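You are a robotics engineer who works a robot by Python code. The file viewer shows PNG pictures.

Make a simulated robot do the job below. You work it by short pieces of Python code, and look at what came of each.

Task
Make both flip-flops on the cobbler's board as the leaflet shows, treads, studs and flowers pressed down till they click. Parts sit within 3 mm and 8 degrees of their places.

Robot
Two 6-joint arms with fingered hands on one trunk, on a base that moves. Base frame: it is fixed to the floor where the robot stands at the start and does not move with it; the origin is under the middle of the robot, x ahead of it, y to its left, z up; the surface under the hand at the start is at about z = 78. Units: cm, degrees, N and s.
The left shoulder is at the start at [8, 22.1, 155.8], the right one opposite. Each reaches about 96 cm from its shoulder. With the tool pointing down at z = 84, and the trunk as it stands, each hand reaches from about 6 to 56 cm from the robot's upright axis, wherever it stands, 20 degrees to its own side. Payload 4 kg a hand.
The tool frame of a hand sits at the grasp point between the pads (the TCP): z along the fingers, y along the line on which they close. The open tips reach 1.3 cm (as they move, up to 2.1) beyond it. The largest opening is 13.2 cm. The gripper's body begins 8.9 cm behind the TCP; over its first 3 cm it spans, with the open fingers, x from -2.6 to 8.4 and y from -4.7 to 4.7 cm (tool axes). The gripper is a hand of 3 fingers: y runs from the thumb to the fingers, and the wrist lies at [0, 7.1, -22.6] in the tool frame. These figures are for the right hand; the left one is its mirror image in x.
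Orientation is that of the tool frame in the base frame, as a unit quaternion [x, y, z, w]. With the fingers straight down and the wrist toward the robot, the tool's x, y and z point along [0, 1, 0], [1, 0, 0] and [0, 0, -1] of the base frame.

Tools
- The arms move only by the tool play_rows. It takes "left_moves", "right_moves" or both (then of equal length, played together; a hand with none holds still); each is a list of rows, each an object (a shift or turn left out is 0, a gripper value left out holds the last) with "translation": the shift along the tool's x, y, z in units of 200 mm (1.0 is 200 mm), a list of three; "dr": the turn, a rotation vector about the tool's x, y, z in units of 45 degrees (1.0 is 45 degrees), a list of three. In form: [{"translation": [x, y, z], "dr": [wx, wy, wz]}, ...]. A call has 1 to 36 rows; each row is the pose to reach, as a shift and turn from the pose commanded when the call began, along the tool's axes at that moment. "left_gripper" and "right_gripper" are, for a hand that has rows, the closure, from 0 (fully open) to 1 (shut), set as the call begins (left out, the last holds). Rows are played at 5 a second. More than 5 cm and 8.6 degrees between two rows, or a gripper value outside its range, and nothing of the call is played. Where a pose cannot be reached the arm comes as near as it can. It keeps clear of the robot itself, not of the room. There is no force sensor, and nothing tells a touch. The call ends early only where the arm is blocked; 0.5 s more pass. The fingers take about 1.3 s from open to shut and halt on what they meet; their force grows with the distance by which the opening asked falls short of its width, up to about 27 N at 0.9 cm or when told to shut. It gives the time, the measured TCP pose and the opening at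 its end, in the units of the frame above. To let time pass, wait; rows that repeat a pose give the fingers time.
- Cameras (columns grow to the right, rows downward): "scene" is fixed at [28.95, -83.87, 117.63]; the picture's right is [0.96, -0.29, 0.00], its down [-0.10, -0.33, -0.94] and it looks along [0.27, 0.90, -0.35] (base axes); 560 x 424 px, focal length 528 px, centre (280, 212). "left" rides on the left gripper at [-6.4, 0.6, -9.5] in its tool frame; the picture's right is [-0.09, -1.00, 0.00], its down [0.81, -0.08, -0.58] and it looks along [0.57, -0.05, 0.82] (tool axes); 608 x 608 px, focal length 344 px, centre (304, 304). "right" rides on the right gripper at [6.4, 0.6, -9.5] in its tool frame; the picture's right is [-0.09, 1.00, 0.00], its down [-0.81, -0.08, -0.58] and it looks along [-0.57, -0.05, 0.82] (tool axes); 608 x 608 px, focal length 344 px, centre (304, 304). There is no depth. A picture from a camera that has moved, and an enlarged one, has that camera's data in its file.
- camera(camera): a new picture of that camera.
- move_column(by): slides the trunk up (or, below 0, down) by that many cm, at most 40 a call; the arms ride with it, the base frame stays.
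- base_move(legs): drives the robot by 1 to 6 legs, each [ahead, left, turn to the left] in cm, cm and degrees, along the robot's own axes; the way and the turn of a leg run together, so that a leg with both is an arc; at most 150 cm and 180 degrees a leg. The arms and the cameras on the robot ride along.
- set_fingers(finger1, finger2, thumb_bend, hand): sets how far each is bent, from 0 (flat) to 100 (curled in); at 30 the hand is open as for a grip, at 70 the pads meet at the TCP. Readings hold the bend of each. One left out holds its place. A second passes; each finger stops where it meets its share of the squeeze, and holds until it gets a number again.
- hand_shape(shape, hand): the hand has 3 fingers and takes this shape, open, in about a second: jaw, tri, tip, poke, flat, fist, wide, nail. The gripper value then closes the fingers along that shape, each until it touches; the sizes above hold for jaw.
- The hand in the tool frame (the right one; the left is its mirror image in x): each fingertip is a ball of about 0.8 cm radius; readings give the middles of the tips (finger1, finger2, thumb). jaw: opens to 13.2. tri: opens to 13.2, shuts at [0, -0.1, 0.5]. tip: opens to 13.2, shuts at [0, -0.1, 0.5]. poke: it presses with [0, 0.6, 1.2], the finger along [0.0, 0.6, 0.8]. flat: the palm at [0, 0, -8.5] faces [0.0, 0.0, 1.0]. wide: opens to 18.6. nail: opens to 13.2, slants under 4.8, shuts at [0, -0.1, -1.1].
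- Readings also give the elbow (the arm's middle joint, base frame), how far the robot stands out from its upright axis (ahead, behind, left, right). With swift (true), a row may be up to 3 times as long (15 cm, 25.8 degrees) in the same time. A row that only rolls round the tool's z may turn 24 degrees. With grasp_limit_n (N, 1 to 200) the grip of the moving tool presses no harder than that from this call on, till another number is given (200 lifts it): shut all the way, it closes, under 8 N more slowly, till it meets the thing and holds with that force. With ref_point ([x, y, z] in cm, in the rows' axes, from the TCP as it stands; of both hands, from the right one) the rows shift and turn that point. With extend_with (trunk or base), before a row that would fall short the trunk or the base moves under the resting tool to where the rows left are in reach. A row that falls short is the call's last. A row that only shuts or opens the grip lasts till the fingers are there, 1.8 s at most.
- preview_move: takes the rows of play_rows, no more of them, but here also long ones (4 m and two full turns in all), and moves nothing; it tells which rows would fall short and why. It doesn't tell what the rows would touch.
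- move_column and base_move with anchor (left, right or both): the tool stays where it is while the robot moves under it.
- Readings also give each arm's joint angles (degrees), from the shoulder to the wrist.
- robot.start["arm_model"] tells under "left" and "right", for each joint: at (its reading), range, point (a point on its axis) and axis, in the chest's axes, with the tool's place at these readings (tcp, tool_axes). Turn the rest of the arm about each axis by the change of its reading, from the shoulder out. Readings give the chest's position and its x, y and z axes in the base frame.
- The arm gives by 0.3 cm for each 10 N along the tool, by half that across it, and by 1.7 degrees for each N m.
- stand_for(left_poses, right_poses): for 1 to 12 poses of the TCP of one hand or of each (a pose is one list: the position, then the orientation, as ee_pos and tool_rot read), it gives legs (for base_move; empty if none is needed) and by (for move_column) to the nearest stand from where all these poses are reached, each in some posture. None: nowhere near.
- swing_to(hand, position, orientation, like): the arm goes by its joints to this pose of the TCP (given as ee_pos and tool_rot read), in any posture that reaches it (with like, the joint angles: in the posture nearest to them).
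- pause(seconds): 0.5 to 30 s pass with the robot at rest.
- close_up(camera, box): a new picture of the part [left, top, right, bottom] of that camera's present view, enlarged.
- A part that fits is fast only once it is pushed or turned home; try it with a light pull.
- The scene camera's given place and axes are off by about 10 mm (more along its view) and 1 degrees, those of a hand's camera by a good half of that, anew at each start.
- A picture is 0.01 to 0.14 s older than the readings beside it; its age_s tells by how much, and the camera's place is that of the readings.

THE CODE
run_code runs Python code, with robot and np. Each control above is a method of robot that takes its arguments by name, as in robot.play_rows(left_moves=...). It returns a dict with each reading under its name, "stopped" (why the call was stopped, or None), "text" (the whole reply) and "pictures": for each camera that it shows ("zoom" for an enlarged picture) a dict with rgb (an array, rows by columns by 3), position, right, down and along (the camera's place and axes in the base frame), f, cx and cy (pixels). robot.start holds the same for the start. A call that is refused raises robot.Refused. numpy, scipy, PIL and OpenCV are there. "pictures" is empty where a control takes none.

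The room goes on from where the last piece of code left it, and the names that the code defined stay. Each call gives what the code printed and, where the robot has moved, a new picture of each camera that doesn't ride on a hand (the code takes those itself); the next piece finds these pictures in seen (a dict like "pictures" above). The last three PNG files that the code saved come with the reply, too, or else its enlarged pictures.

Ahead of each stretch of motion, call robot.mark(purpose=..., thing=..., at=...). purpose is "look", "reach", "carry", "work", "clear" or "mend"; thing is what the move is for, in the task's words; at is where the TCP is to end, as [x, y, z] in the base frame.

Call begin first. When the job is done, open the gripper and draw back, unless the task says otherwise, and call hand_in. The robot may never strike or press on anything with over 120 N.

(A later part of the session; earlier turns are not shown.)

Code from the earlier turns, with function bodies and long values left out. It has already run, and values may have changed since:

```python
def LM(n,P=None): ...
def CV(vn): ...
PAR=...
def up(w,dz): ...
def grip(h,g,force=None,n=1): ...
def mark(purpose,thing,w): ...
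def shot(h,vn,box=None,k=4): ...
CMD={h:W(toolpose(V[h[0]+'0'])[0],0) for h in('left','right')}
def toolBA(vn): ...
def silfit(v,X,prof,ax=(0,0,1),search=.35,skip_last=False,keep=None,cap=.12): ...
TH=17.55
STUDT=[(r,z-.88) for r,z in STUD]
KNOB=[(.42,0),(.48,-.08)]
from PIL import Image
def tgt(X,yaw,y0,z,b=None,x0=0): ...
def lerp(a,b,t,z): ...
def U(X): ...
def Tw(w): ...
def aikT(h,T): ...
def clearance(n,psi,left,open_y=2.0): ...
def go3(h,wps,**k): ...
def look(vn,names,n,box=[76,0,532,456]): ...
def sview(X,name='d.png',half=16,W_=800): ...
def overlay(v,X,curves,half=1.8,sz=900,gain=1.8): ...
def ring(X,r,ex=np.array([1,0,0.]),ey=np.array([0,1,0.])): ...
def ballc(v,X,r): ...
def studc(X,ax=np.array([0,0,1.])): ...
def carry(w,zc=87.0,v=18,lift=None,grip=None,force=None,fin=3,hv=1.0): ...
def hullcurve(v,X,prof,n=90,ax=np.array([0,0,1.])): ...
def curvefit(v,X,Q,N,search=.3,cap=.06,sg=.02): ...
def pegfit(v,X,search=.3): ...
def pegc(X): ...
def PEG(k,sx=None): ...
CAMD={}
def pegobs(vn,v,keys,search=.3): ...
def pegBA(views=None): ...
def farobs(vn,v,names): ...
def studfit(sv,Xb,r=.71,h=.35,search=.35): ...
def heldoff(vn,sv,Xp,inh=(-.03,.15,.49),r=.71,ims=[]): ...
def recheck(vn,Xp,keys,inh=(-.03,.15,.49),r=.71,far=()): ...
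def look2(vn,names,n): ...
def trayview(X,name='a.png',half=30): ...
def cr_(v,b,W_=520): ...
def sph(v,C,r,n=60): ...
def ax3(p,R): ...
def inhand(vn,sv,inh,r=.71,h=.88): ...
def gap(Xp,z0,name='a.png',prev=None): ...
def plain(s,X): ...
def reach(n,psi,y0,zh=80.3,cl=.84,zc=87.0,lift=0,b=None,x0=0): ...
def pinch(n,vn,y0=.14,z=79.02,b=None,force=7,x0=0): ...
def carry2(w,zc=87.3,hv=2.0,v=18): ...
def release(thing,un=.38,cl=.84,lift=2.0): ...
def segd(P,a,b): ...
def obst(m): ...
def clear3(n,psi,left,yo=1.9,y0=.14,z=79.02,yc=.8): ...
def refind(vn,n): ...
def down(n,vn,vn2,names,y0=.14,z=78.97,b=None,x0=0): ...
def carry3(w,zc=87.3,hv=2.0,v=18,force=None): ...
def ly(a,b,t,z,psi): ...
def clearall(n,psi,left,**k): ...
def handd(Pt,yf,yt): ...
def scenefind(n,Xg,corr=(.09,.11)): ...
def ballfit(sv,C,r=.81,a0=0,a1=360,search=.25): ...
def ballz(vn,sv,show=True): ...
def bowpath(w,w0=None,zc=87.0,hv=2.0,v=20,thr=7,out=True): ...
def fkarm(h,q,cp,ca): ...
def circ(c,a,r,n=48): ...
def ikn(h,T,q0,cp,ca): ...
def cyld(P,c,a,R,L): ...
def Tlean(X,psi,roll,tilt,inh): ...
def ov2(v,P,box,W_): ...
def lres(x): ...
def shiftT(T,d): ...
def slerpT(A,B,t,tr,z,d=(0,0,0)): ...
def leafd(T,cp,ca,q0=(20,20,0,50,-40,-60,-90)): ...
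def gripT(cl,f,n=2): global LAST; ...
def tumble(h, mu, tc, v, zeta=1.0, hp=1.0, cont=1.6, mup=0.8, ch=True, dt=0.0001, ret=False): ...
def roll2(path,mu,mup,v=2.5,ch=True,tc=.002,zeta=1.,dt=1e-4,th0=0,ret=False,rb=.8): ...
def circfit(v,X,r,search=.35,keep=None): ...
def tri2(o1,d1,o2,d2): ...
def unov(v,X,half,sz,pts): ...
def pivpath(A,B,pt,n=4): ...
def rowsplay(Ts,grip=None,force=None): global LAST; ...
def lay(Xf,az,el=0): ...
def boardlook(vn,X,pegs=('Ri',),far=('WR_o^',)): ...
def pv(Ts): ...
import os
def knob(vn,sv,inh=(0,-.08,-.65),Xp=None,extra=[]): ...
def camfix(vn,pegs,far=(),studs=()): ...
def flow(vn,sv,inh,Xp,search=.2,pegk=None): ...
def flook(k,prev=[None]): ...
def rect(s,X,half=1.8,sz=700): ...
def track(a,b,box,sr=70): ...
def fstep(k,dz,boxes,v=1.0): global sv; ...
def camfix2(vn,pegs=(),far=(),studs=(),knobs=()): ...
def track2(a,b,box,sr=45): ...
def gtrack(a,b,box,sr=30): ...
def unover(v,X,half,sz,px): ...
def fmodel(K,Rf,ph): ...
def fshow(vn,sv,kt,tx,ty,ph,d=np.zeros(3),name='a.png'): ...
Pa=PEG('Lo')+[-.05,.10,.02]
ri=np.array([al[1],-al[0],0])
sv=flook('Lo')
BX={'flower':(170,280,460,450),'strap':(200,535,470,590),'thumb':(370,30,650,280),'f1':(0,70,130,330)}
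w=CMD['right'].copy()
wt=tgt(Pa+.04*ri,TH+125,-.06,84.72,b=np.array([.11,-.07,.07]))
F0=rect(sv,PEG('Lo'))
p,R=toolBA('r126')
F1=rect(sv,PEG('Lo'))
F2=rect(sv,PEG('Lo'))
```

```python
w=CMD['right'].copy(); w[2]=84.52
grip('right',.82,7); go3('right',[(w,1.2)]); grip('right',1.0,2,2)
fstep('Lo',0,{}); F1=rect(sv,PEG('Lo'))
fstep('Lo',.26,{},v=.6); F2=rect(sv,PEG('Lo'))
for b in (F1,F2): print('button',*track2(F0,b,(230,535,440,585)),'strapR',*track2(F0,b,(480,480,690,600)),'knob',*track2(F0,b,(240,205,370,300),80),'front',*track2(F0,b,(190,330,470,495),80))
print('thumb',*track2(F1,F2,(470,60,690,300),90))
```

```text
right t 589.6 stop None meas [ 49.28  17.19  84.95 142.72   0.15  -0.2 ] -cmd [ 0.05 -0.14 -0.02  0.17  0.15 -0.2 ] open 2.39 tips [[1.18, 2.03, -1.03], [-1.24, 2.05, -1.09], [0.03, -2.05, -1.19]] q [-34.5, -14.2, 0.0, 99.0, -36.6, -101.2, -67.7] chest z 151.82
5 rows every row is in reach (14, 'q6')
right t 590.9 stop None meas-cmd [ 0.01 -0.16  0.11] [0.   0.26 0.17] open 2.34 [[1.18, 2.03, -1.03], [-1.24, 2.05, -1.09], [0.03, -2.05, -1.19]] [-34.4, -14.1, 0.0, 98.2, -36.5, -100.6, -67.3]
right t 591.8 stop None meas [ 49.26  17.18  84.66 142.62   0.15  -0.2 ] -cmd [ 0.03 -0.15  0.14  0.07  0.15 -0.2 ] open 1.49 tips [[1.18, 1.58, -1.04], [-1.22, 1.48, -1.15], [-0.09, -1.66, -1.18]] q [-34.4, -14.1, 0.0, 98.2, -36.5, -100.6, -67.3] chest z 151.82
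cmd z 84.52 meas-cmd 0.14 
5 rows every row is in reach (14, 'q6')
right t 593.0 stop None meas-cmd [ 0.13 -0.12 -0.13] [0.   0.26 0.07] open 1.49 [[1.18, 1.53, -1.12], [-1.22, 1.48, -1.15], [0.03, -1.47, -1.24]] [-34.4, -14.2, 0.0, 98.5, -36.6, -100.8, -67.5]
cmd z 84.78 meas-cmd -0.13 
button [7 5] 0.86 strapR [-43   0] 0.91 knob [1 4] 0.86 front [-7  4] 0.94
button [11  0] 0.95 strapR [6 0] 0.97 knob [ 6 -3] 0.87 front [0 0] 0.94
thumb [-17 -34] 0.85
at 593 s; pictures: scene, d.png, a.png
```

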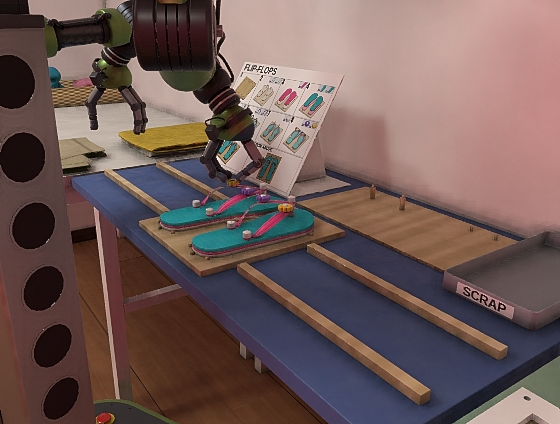

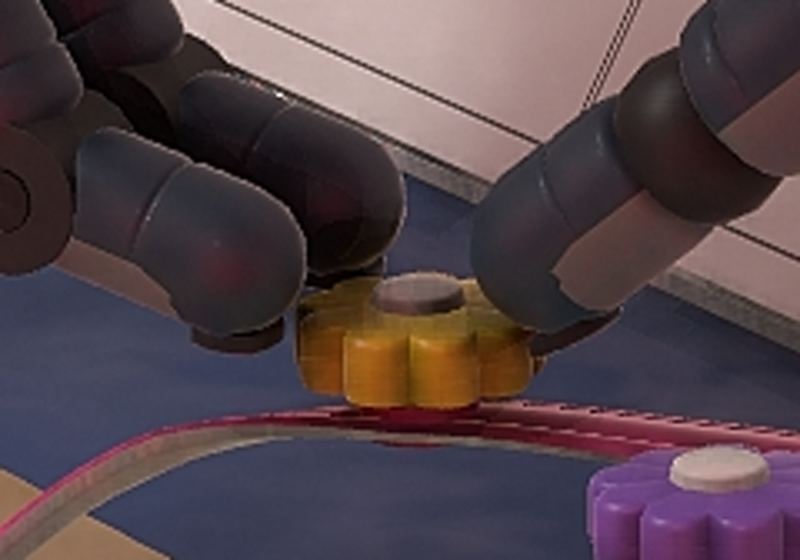

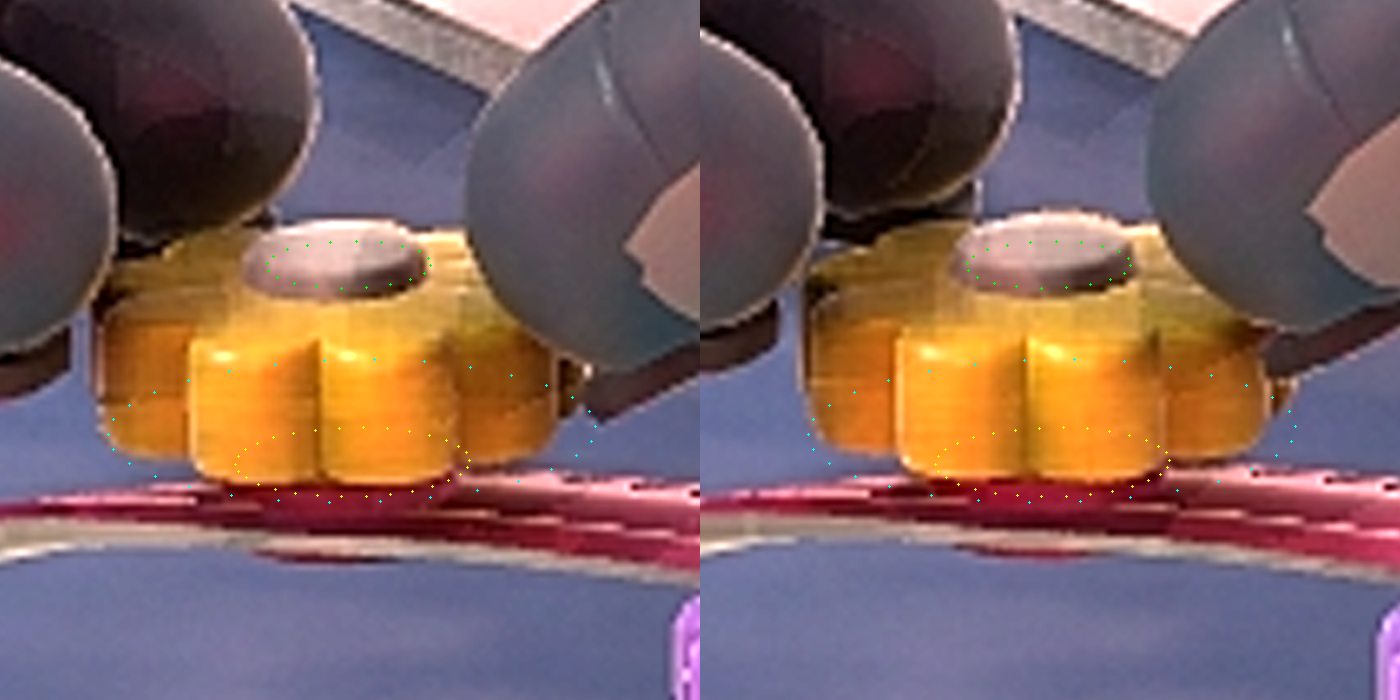

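```python
fstep('Lo',.11,{},v=.6); F3=rect(sv,PEG('Lo'))
for b in (F3,): print('button',*track2(F0,b,(230,535,440,585)),'strapR',*track2(F0,b,(480,480,690,600)),'knob',*track2(F0,b,(240,205,370,300),80),'front',*track2(F0,b,(190,330,470,495),80))
print('thumb',*track2(F2,F3,(470,60,690,300),90))
Image.fromarray(np.hstack([gap(LM(n),-.6)[1] for n in ('WL_o^','WL_i^','WL_t^')])).save('c.png')
```

```text
4 rows every row is in reach (14, 'q6')
right t 594.0 stop None meas-cmd [ 0.13 -0.17  0.03] [0.   0.26 0.07] open 1.39 [[1.21, 1.55, -1.08], [-1.22, 1.48, -1.15], [0.03, -1.47, -1.24]] [-34.4, -14.2, 0.0, 98.7, -36.6, -101.0, -67.6]
cmd z 84.89 meas-cmd 0.03 
button [17 -1] 0.9 strapR [-39  -7] 0.95 knob [12 -4] 0.87 front [ 8 -2] 0.91
thumb [ -6 -25] 0.97
at 594 s; pictures: scene, a.png, d.png, c.png
```

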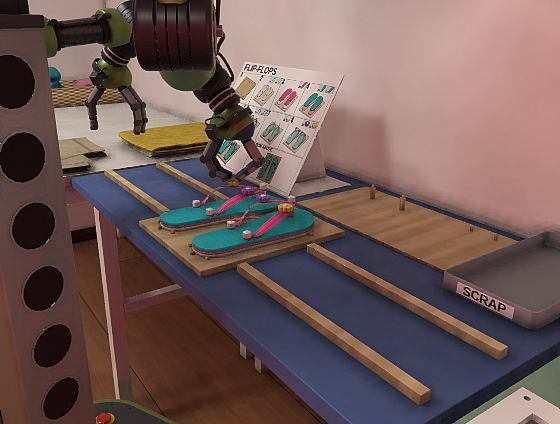

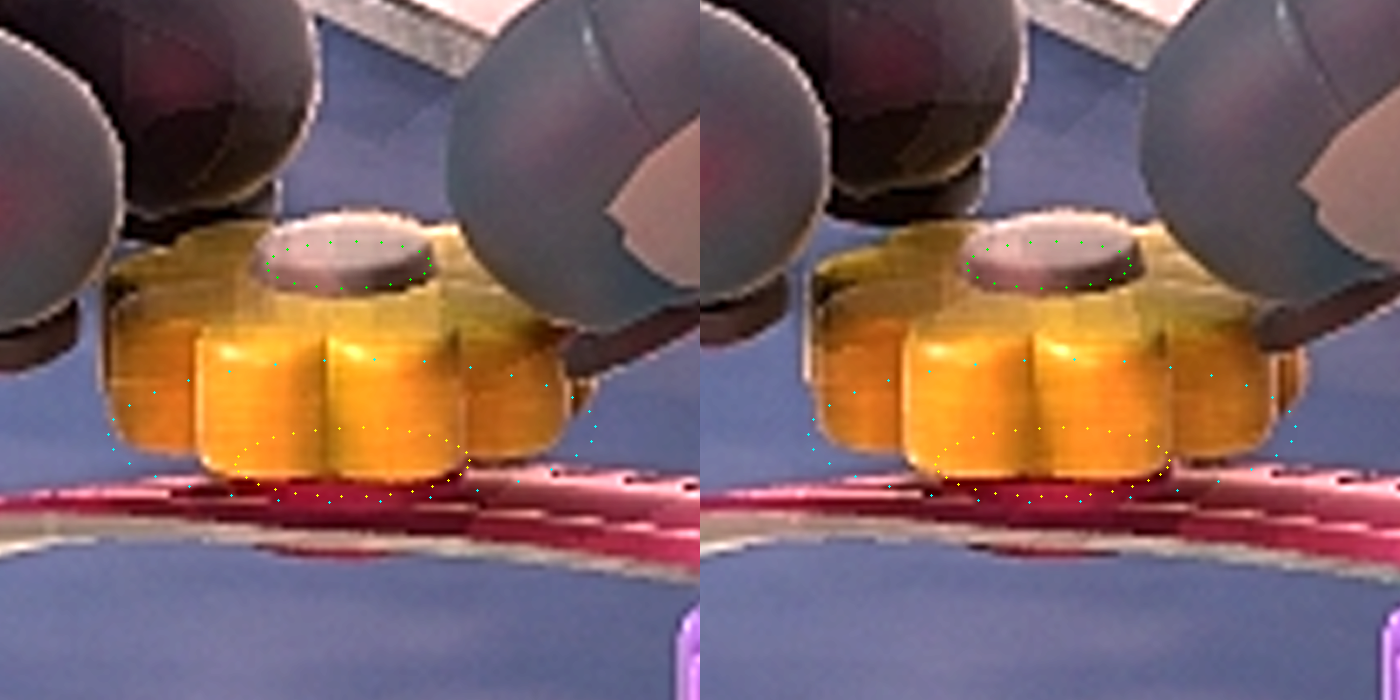

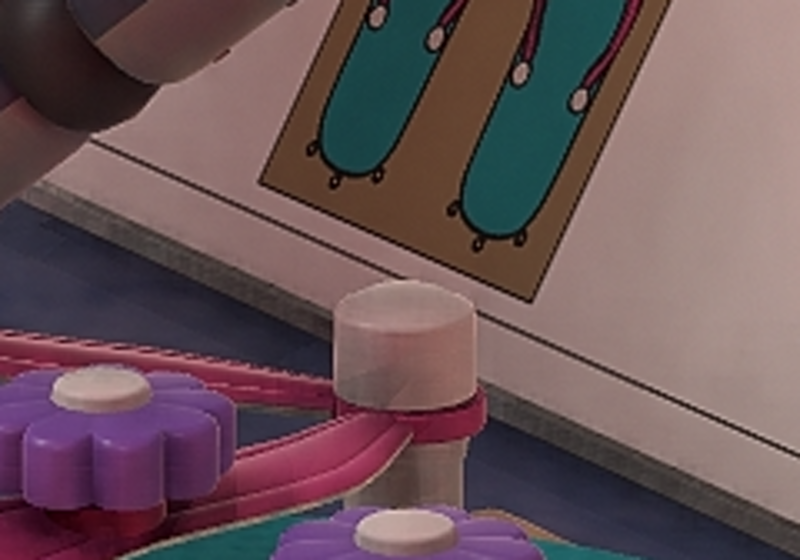

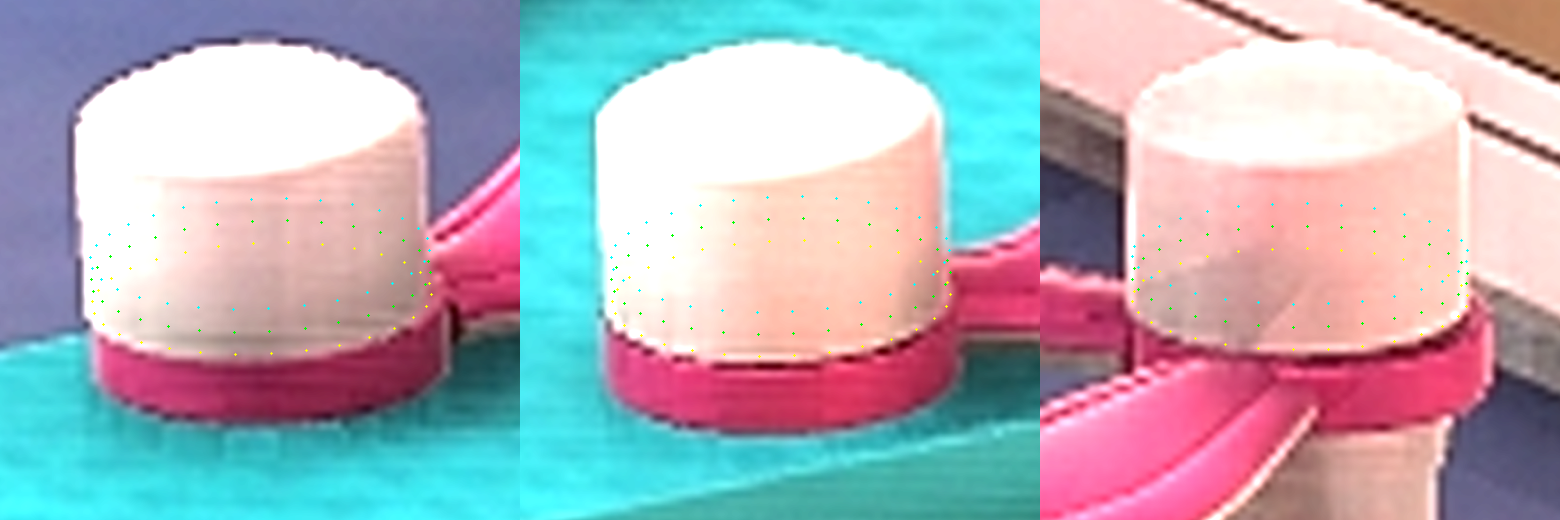

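```python
w=CMD['right'].copy()
for cand in ([47,14,96,142.5],[45,14,96,142.5],[44,16,97,145],[47,12,95,140],[42,18,97,150]):
    T=Tw(np.r_[cand,0,0]); print(cand,U(np.array(cand[:3],float)).round(1),aikT('right',T)[:2])
print(CMD['left'])
```

```text
[47, 14, 96, 142.5] [49.  -0.8 96. ] (-1, 'q6')
[45, 14, 96, 142.5] [47.1 -0.2 96. ] (-4, 'q6')
[44, 16, 97, 145] [46.8  2.  97. ] (-6, 'q6')
[47, 12, 95, 140] [48.4 -2.7 95. ] (0, 'q6')
[42, 18, 97, 150] [45.5  4.5 97. ] (-7, 'q6')
[ 27.886  44.479  92.    -32.45    0.      0.   ]
at 594 s; pictures: none, as the robot has not moved
```

```python
res=[]
for x in (46,50,54,58):
  for y in (6,10,14,18):
    for yaw in (135,142.5,150):
        for lean in (0,-8):
            c=np.r_[x,y,94,yaw,0,lean]; m=aikT('right',Tw(c))[:2]
            if m[0]>=7: res.append((c.tolist(),U(c[:3]).round(1).tolist(),m))
for r in res: print(r)
```

```text
([46, 6, 94, 135, 0, -8], [45.7, -8.2, 94.0], (10, 'q6'))
([46.0, 6.0, 94.0, 142.5, 0.0, -8.0], [45.7, -8.2, 94.0], (14, 'q6'))
([46, 6, 94, 150, 0, 0], [45.7, -8.2, 94.0], (11, 'q6'))
([46, 6, 94, 150, 0, -8], [45.7, -8.2, 94.0], (18, 'q4'))
([46.0, 10.0, 94.0, 142.5, 0.0, -8.0], [46.9, -4.3, 94.0], (9, 'q6'))
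([46, 10, 94, 150, 0, 0], [46.9, -4.3, 94.0], (7, 'q6'))
([46, 10, 94, 150, 0, -8], [46.9, -4.3, 94.0], (13, 'q6'))
([46, 14, 94, 150, 0, -8], [48.1, -0.5, 94.0], (10, 'q6'))
([46, 18, 94, 150, 0, -8], [49.3, 3.3, 94.0], (7, 'q6'))
([50, 6, 94, 135, 0, 0], [49.5, -9.4, 94.0], (9, 'q6'))
([50, 6, 94, 135, 0, -8], [49.5, -9.4, 94.0], (14, 'el'))
([50.0, 6.0, 94.0, 142.5, 0.0, 0.0], [49.5, -9.4, 94.0], (13, 'q6'))
([50.0, 6.0, 94.0, 142.5, 0.0, -8.0], [49.5, -9.4, 94.0], (15, 'el'))
([50, 6, 94, 150, 0, 0], [49.5, -9.4, 94.0], (18, 'q6'))
([50, 6, 94, 150, 0, -8], [49.5, -9.4, 94.0], (15, 'el'))
([50, 10, 94, 135, 0, -8], [50.7, -5.5, 94.0], (10, 'q6'))
([50.0, 10.0, 94.0, 142.5, 0.0, 0.0], [50.7, -5.5, 94.0], (9, 'q6'))
([50.0, 10.0, 94.0, 142.5, 0.0, -8.0], [50.7, -5.5, 94.0], (14, 'q6'))
([50, 10, 94, 150, 0, 0], [50.7, -5.5, 94.0], (13, 'q6'))
([50, 10, 94, 150, 0, -8], [50.7, -5.5, 94.0], (18, 'q6'))
([50.0, 14.0, 94.0, 142.5, 0.0, -8.0], [51.9, -1.7, 94.0], (10, 'q6'))
([50, 14, 94, 150, 0, 0], [51.9, -1.7, 94.0], (10, 'q6'))
([50, 14, 94, 150, 0, -8], [51.9, -1.7, 94.0], (14, 'q6'))
([50.0, 18.0, 94.0, 142.5, 0.0, -8.0], [53.1, 2.1, 94.0], (7, 'q6'))
([50, 18, 94, 150, 0, 0], [53.1, 2.1, 94.0], (7, 'q6'))
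([50, 18, 94, 150, 0, -8], [53.1, 2.1, 94.0], (11, 'q6'))
([54, 6, 94, 135, 0, 0], [53.3, -10.6, 94.0], (14, 'q6'))
([54, 6, 94, 135, 0, -8], [53.3, -10.6, 94.0], (8, 'el'))
([54.0, 6.0, 94.0, 142.5, 0.0, 0.0], [53.3, -10.6, 94.0], (14, 'el'))
([54.0, 6.0, 94.0, 142.5, 0.0, -8.0], [53.3, -10.6, 94.0], (8, 'el'))
([54, 6, 94, 150, 0, 0], [53.3, -10.6, 94.0], (14, 'el'))
([54, 6, 94, 150, 0, -8], [53.3, -10.6, 94.0], (7, 'el'))
([54, 10, 94, 135, 0, 0], [54.5, -6.7, 94.0], (9, 'q6'))
([54, 10, 94, 135, 0, -8], [54.5, -6.7, 94.0], (13, 'q6'))
([54.0, 10.0, 94.0, 142.5, 0.0, 0.0], [54.5, -6.7, 94.0], (14, 'q6'))
([54.0, 10.0, 94.0, 142.5, 0.0, -8.0], [54.5, -6.7, 94.0], (15, 'el'))
([54, 10, 94, 150, 0, 0], [54.5, -6.7, 94.0], (19, 'q6'))
([54, 10, 94, 150, 0, -8], [54.5, -6.7, 94.0], (14, 'el'))
([54, 14, 94, 135, 0, -8], [55.7, -2.9, 94.0], (9, 'q6'))
([54.0, 14.0, 94.0, 142.5, 0.0, 0.0], [55.7, -2.9, 94.0], (10, 'q6'))
([54.0, 14.0, 94.0, 142.5, 0.0, -8.0], [55.7, -2.9, 94.0], (13, 'q6'))
([54, 14, 94, 150, 0, 0], [55.7, -2.9, 94.0], (15, 'q6'))
([54, 14, 94, 150, 0, -8], [55.7, -2.9, 94.0], (17, 'q6'))
([54.0, 18.0, 94.0, 142.5, 0.0, 0.0], [56.9, 0.9, 94.0], (7, 'q6'))
([54.0, 18.0, 94.0, 142.5, 0.0, -8.0], [56.9, 0.9, 94.0], (10, 'q6'))
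([54, 18, 94, 150, 0, 0], [56.9, 0.9, 94.0], (12, 'q6'))
([54, 18, 94, 150, 0, -8], [56.9, 0.9, 94.0], (14, 'q6'))
([58, 6, 94, 135, 0, 0], [57.1, -11.8, 94.0], (12, 'el'))
([58, 6, 94, 135, 0, -8], [57.1, -11.8, 94.0], (8, 'el'))
([58.0, 6.0, 94.0, 142.5, 0.0, 0.0], [57.1, -11.8, 94.0], (11, 'el'))
([58.0, 6.0, 94.0, 142.5, 0.0, -8.0], [57.1, -11.8, 94.0], (7, 'el'))
([58, 6, 94, 150, 0, 0], [57.1, -11.8, 94.0], (9, 'el'))
([58, 10, 94, 135, 0, 0], [58.3, -8.0, 94.0], (13, 'q6'))
([58, 10, 94, 135, 0, -8], [58.3, -8.0, 94.0], (16, 'el'))
([58.0, 10.0, 94.0, 142.5, 0.0, 0.0], [58.3, -8.0, 94.0], (17, 'el'))
([58.0, 10.0, 94.0, 142.5, 0.0, -8.0], [58.3, -8.0, 94.0], (15, 'el'))
([58, 10, 94, 150, 0, 0], [58.3, -8.0, 94.0], (16, 'el'))
([58, 10, 94, 150, 0, -8], [58.3, -8.0, 94.0], (14, 'el'))
([58, 14, 94, 135, 0, 0], [59.5, -4.1, 94.0], (9, 'q6'))
([58, 14, 94, 135, 0, -8], [59.5, -4.1, 94.0], (12, 'q6'))
([58.0, 14.0, 94.0, 142.5, 0.0, 0.0], [59.5, -4.1, 94.0], (14, 'q6'))
([58.0, 14.0, 94.0, 142.5, 0.0, -8.0], [59.5, -4.1, 94.0], (16, 'q6'))
([58, 14, 94, 150, 0, 0], [59.5, -4.1, 94.0], (19, 'q6'))
([58, 14, 94, 150, 0, -8], [59.5, -4.1, 94.0], (20, 'q6'))
([58, 18, 94, 135, 0, 0], [60.7, -0.3, 94.0], (7, 'q6'))
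([58, 18, 94, 135, 0, -8], [60.7, -0.3, 94.0], (10, 'q6'))
([58.0, 18.0, 94.0, 142.5, 0.0, 0.0], [60.7, -0.3, 94.0], (11, 'q6'))
([58.0, 18.0, 94.0, 142.5, 0.0, -8.0], [60.7, -0.3, 94.0], (13, 'q6'))
([58, 18, 94, 150, 0, 0], [60.7, -0.3, 94.0], (16, 'q6'))
([58, 18, 94, 150, 0, -8], [60.7, -0.3, 94.0], (17, 'q6'))
at 594 s; pictures: none, as the robot has not moved
```

```python
w=CMD['right'].copy(); we=np.r_[46,6,94,145,0,-8.]
mark('clear','flip-flops',we)
grip('right',.785,7)
go3('right',[(up(w,2.6),7)])
w1=lerp(up(w,2.6),we,.35,91.0)
go3('right',[(w1,14),(we,14)],grip=0.0,force=200)
shot('right','r127'); hv=CV('r127'); Image.fromarray(np.clip(hv['rgb']*1.25,0,255).astype(np.uint8)).resize((1400,1400)).save('b.png')
s=sview(np.r_[PEG('Ri')[:2]+[-4,0],82.5],'c.png',half=95,W_=1500)
```

```text
right t 595.1 stop None meas [ 49.38  17.2   84.93 142.62   0.15  -0.2 ] -cmd [ 0.15 -0.13  0.04  0.07  0.15 -0.2 ] open 2.84 tips [[1.1, 2.27, -1.07], [-1.19, 2.24, -1.13], [0.03, -2.29, -1.27]] q [-34.4, -14.1, 0.0, 98.7, -36.6, -101.0, -67.6] chest z 151.82
5 rows every row is in reach (11, 'q6')
right t 596.4 stop None meas-cmd [ 0.05 -0.1   0.06] [0.   0.26 0.07] open 2.87 [[1.1, 2.27, -1.07], [-1.19, 2.24, -1.13], [0.03, -2.29, -1.27]] [-34.6, -14.8, 0.0, 103.7, -37.1, -104.5, -70.1]
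8 rows every row is in reach (10, 'q6')
right t 598.4 stop None meas-cmd [ 0.08 -0.15 -0.06] [-0.03 -0.17 -0.08] open 13.19 [[1.2, 7.34, 0.5], [-1.18, 7.48, 0.55], [-0.05, -7.47, 0.38]] [-26.5, -36.5, 0.0, 129.4, -31.7, -99.9, -79.5]
r127 cam-derived pose - cmd [ 0.05 -0.06  0.09 -0.2  -0.01  0.14]
at 598 s; pictures: scene, b.png, c.png
```

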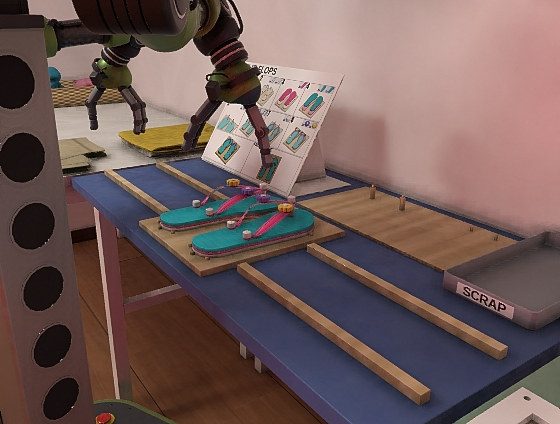

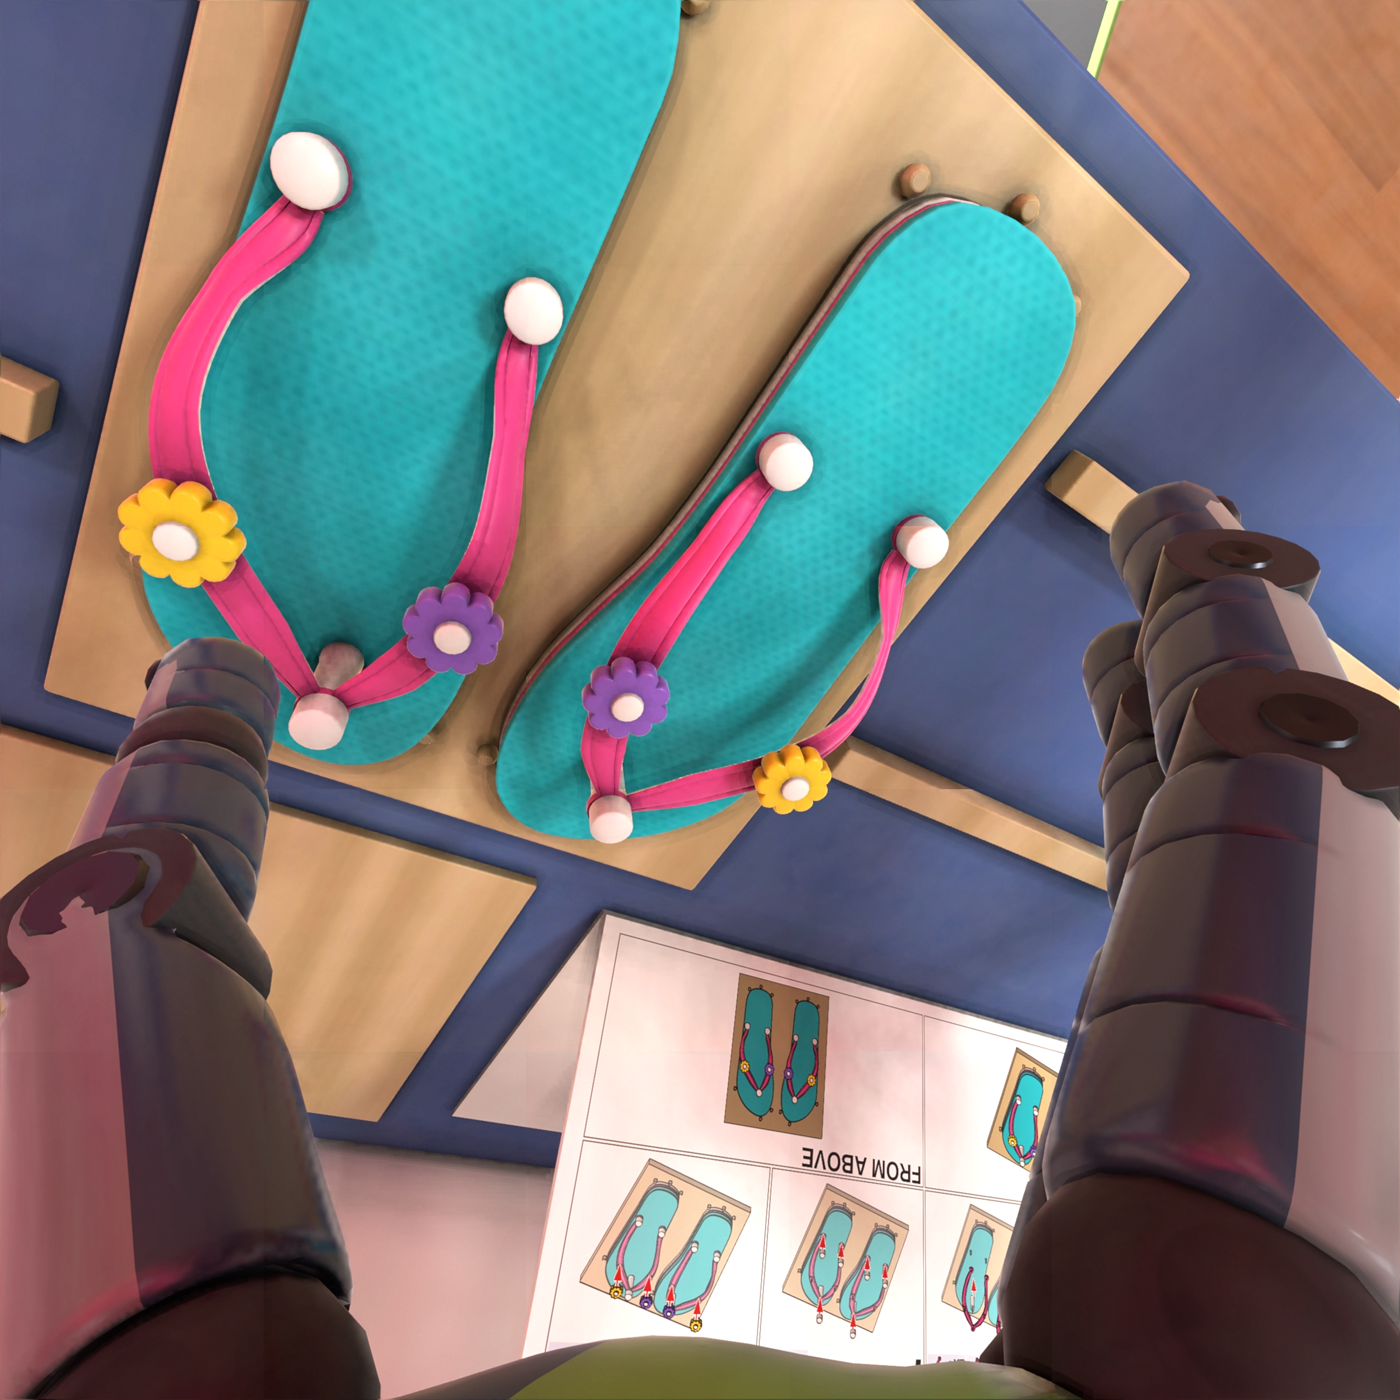

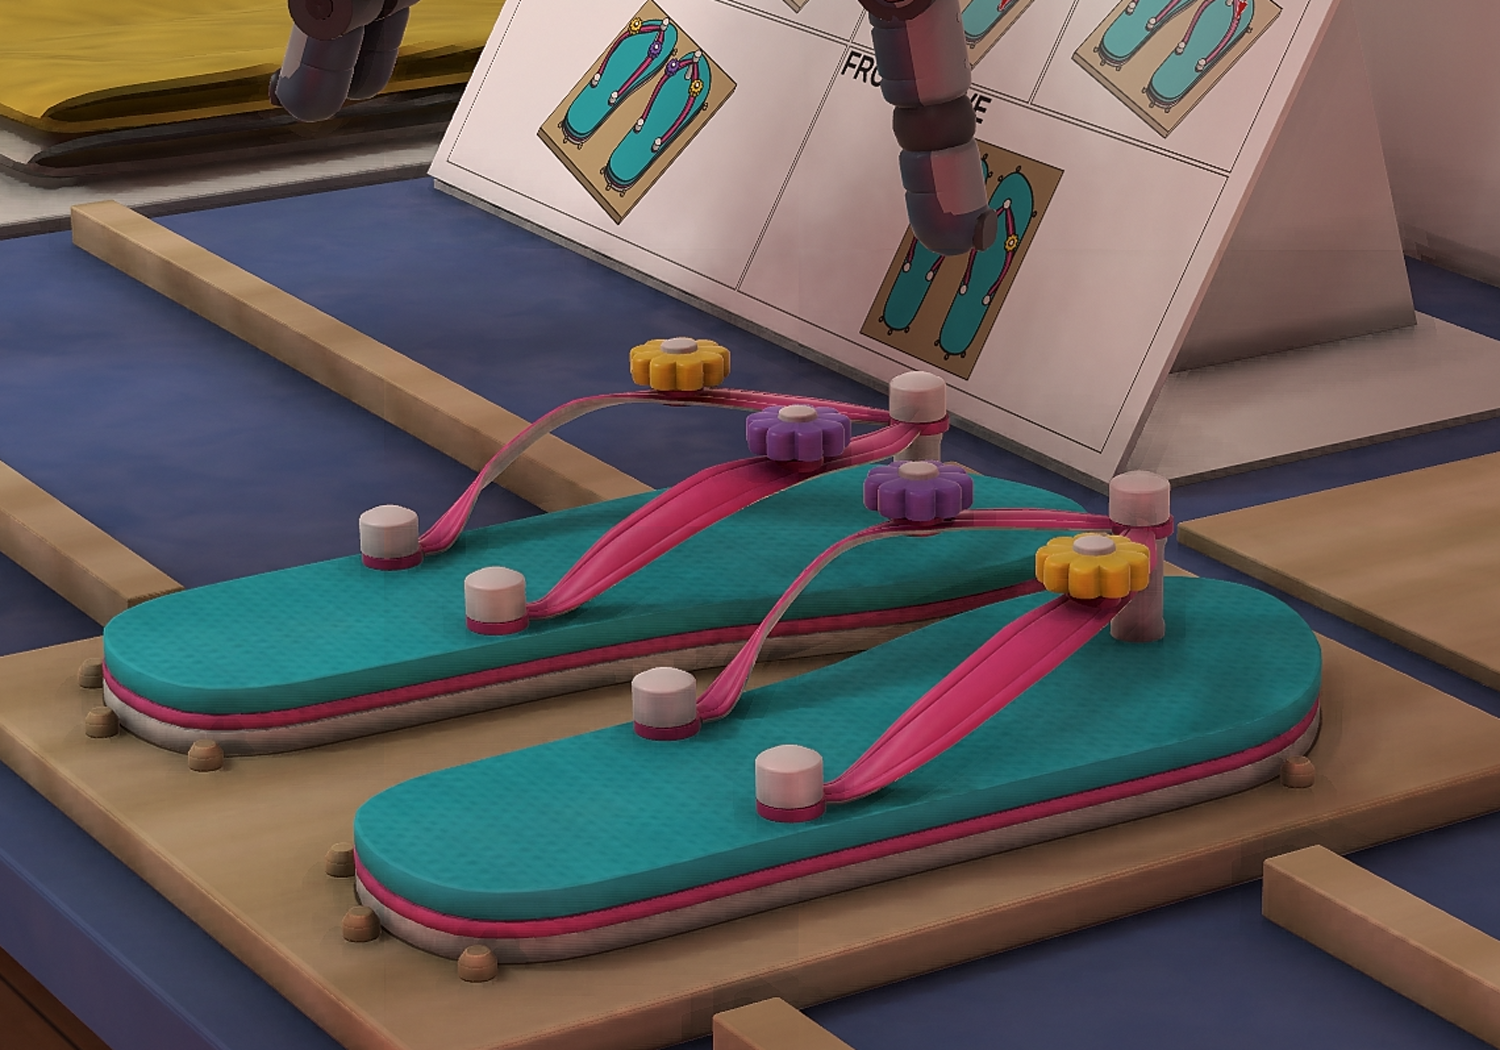

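```python
G=[gap(LM(n),-.6)[1] for n in ('WR_o^','WR_i^','WR_t^','WL_o^','WL_i^','WL_t^')]
Image.fromarray(np.vstack([np.hstack(G[:3]),np.hstack(G[3:])])).save('b.png')
Fl=[]
for k in ('Ro','Ri','Li','Lo'):
    s=sview(PEG(k)+[0,0,.2],half=20); X=PEG(k)
    Fl.append(overlay(s,X,[(ring(X+[0,0,-.6],.6)[::2],(255,255,0)),(ring(X+[0,0,-.35],1.25)[::2],(0,255,255)),(ring(X+[0,0,.54],.42)[::3],(0,255,0))],1.8,600,1.6))
Image.fromarray(np.vstack([np.hstack(Fl[:2]),np.hstack(Fl[2:])])).save('a.png')
hv=CV('r127'); camfix2('r127',studs=('WL_o^','WL_i^','WL_t^','WR_o^','WR_i^','WR_t^'))
for k in ('Ro','Ri','Li','Lo'):
    X=PEG(k)+[0,0,.55]-CAMD['r127']; a=silfit(hv,X,KNOB); print(k,'knob - nominal',(a['X']-X).round(2))
os.remove('d.png') if os.path.exists('d.png') else None
```

```text
WL_o^ [-0.05  0.06  0.02]; WL_i^ [-0.05  0.06  0.02]; WL_t^ [-0.04  0.04  0.01]; WR_o^ [-0.06  0.09  0.04]; WR_i^ [-0.05  0.08  0.03]; WR_t^ [-0.05  0.06  0.02]; SX [ 0.   -0.1  -0.02  0.32  0.05 -0.03 -0.02 -0.56] bad [('r125', 'X', array([-3. , -1.8]))]
bias [ 0.1  -0.14  0.1 ] CAMD [ 0.04 -0.08  0.01]
Ro knob - nominal [0.01 0.07 0.04]
Ri knob - nominal [0.04 0.06 0.05]
Li knob - nominal [-0.01  0.04  0.02]
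Lo knob - nominal [0.02 0.04 0.03]
at 598 s; pictures: b.png, a.png, c.png
```

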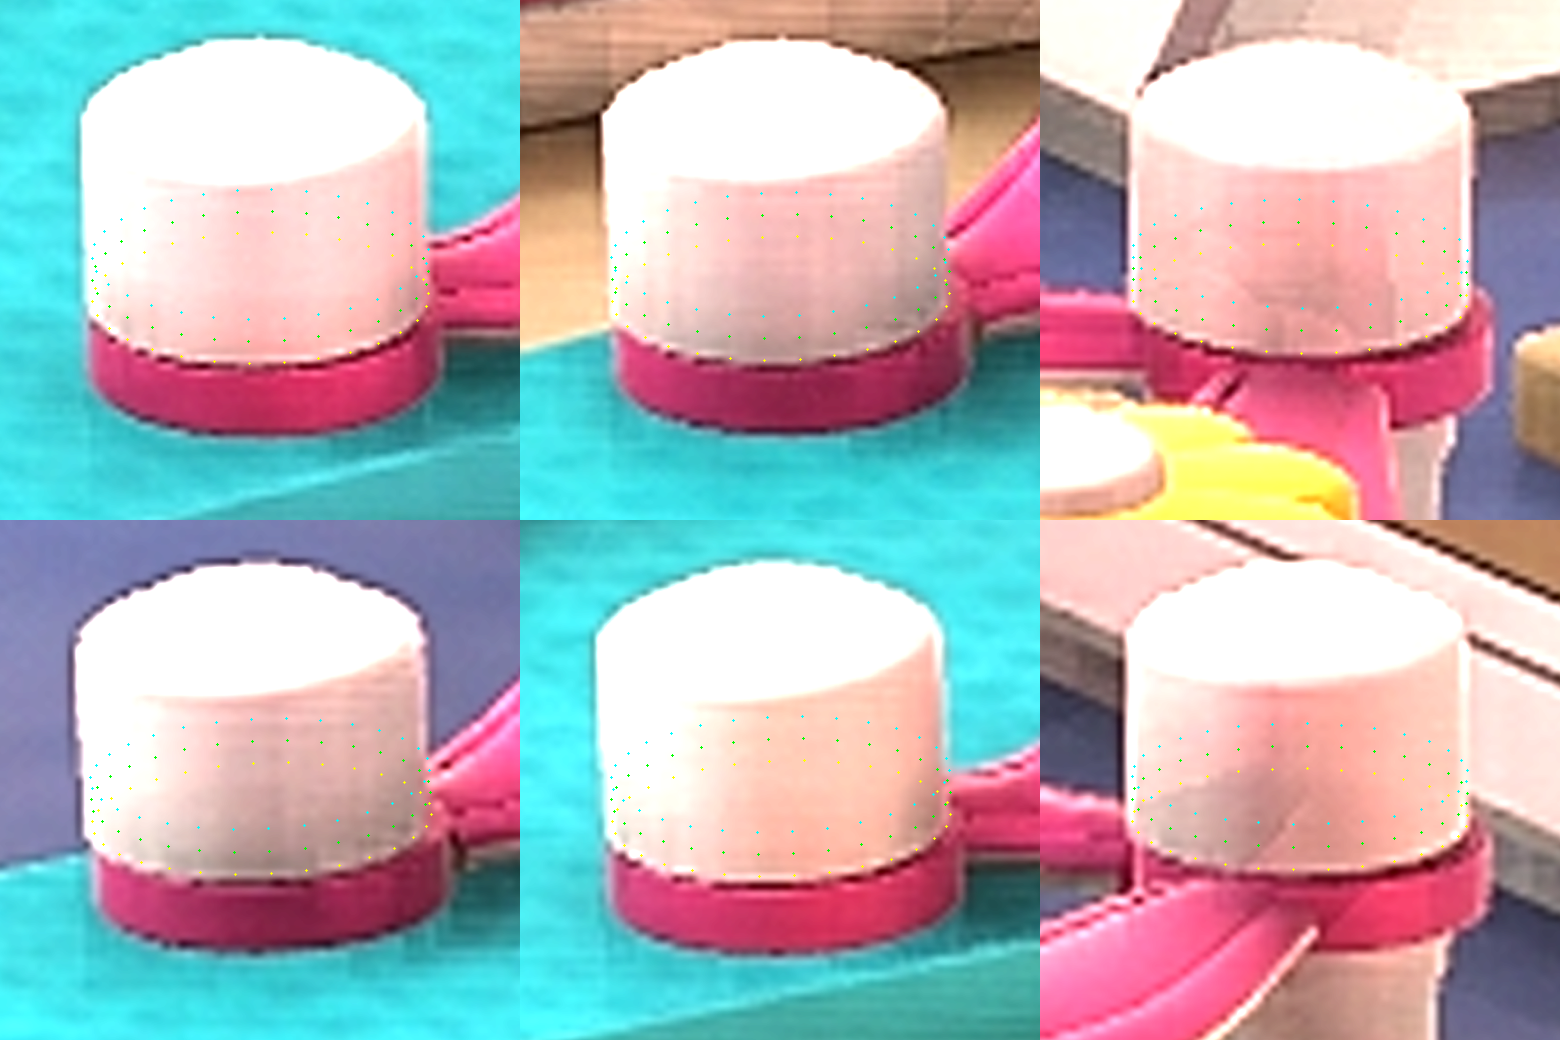

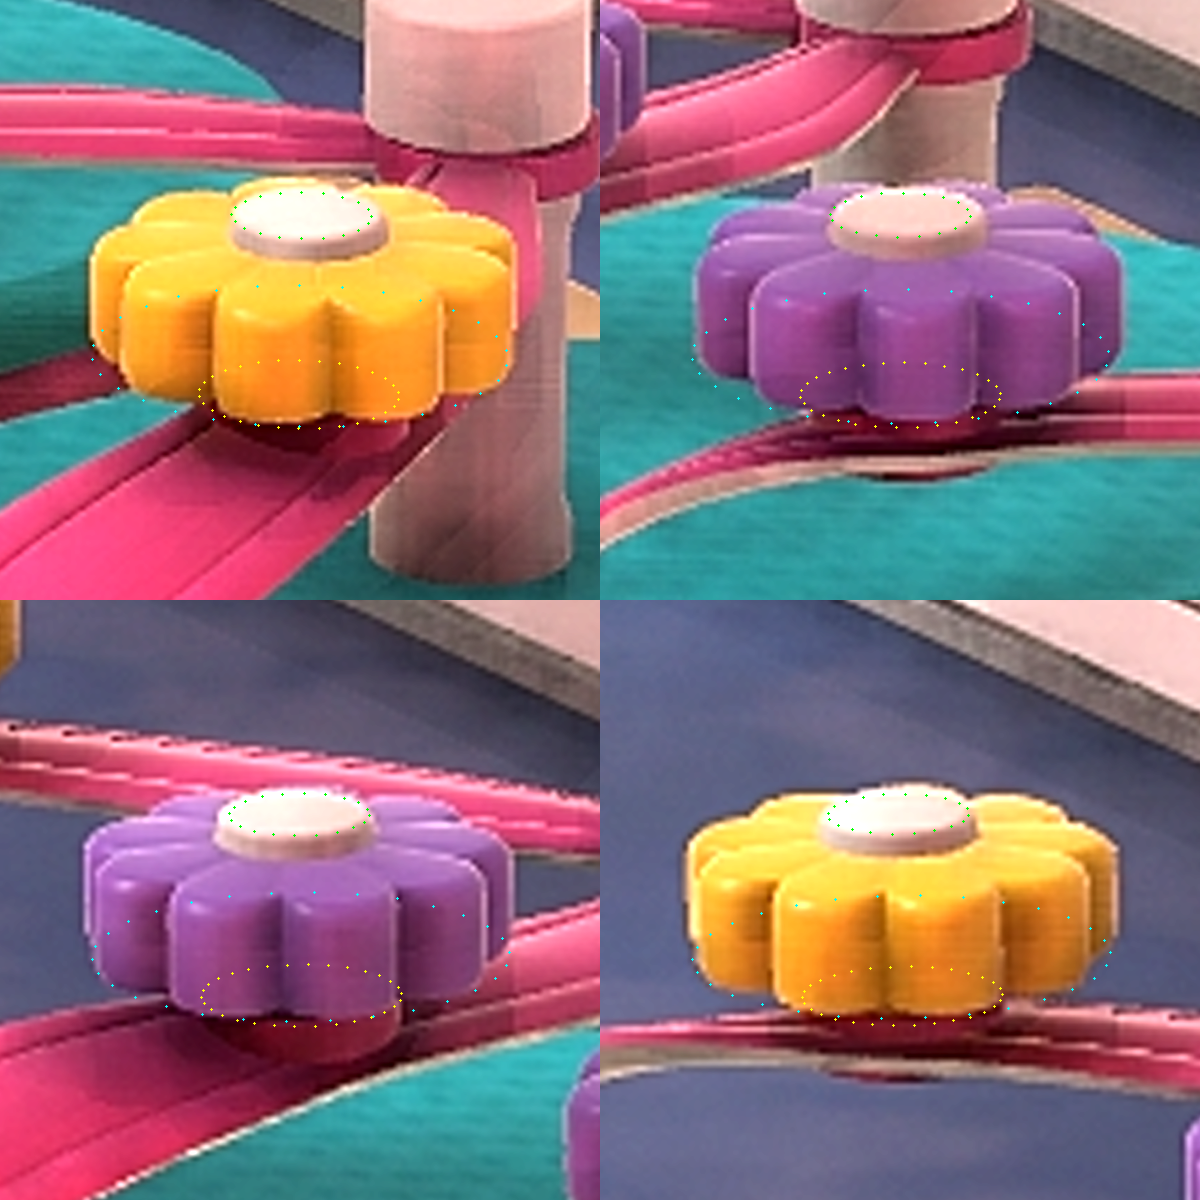

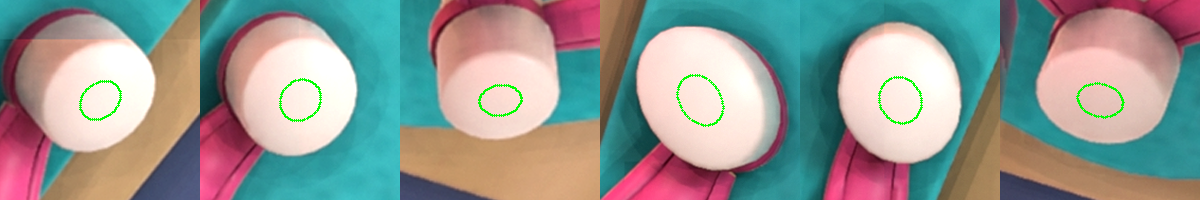

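```python
for n in ('st1','st2','st3','st4','st5','st6','fp1','fp2','fy1','fy2','tu1','tu2'):
    try: print(n,LM(n).round(3))
    except Exception as e: print(n,e)
print({k:np.round(PAR[k],3) for k in ('zw','zp','zt','zg','hpin','board','zW')})
print(STUDT)
```

```text
st1 [ 79.423 -15.248  79.549]
st2 [82.825 -6.849 79.548]
st3 [ 89.015 -10.7    79.547]
st4 [88.236 -5.745 79.55 ]
st5 [84.53  -1.62  79.549]
st6 [83.262 18.764 79.552]
fp1 [77.04  -9.475 79.721]
fp2 [81.079 -3.583 79.723]
fy1 [ 83.624 -10.576  79.724]
fy2 [88.41  -1.475 79.717]
tu1 [ 92.083 -10.797  81.201]
tu2 [90.514 -5.866 81.203]
{'zw': array([80.037]), 'zp': array([79.818]), 'zt': array([80.113]), 'zg': array([79.76]), 'hpin': array([4.726, 2.124]), 'board': array([48.503,  7.319, 17.554]), 'zW': array([79.96])}
[(0.25, 0.050000000000000044), (0.58, -0.010000000000000009), (0.71, -0.08999999999999997), (0.71, -0.88)]
at 598 s; pictures: none, as the robot has not moved
```

```python
sv=flook('Li'); F0=rect(sv,PEG('Li'))
wp=tgt(PEG('Li')+[-.01,.04,0],TH+120,-.28,85.6,b=np.array([.11,-.06,.07])); w0=CMD['right'].copy()
we=wp.copy(); we[2]=84.15
mark('work','purple flower',we)
go3('right',[(lerp(w0,wp,.7,90.0),8),(up(wp,1.8),6),(wp,4),(we,1.8)],grip=1.0,force=200)
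BX={'flower':(190,380,470,510),'strap':(20,530,520,690)}
fstep('Li',0,BX)
Image.fromarray(np.hstack([gap(LM(n),-.6)[1] for n in ('WL_o^','WL_i^','WL_t^')])).save('c.png')
```

```text
16 rows every row is in reach (13, 'q6')
right t 602.1 stop None meas-cmd [ 0.04 -0.09 -0.01] [ 0.2  -0.16 -0.16] open 2.63 [[1.23, 2.09, -1.1], [-1.32, 2.47, -1.07], [0.05, -2.14, -1.15]] [-27.0, -21.5, 0.0, 103.1, -37.0, -97.1, -67.6]
cmd z 84.15 meas-cmd -0.01 flower [-0.087 -0.017] q0.90 | strap [-0.103 -0.006] q0.96
at 603 s; pictures: scene, a.png, d.png, c.png
```

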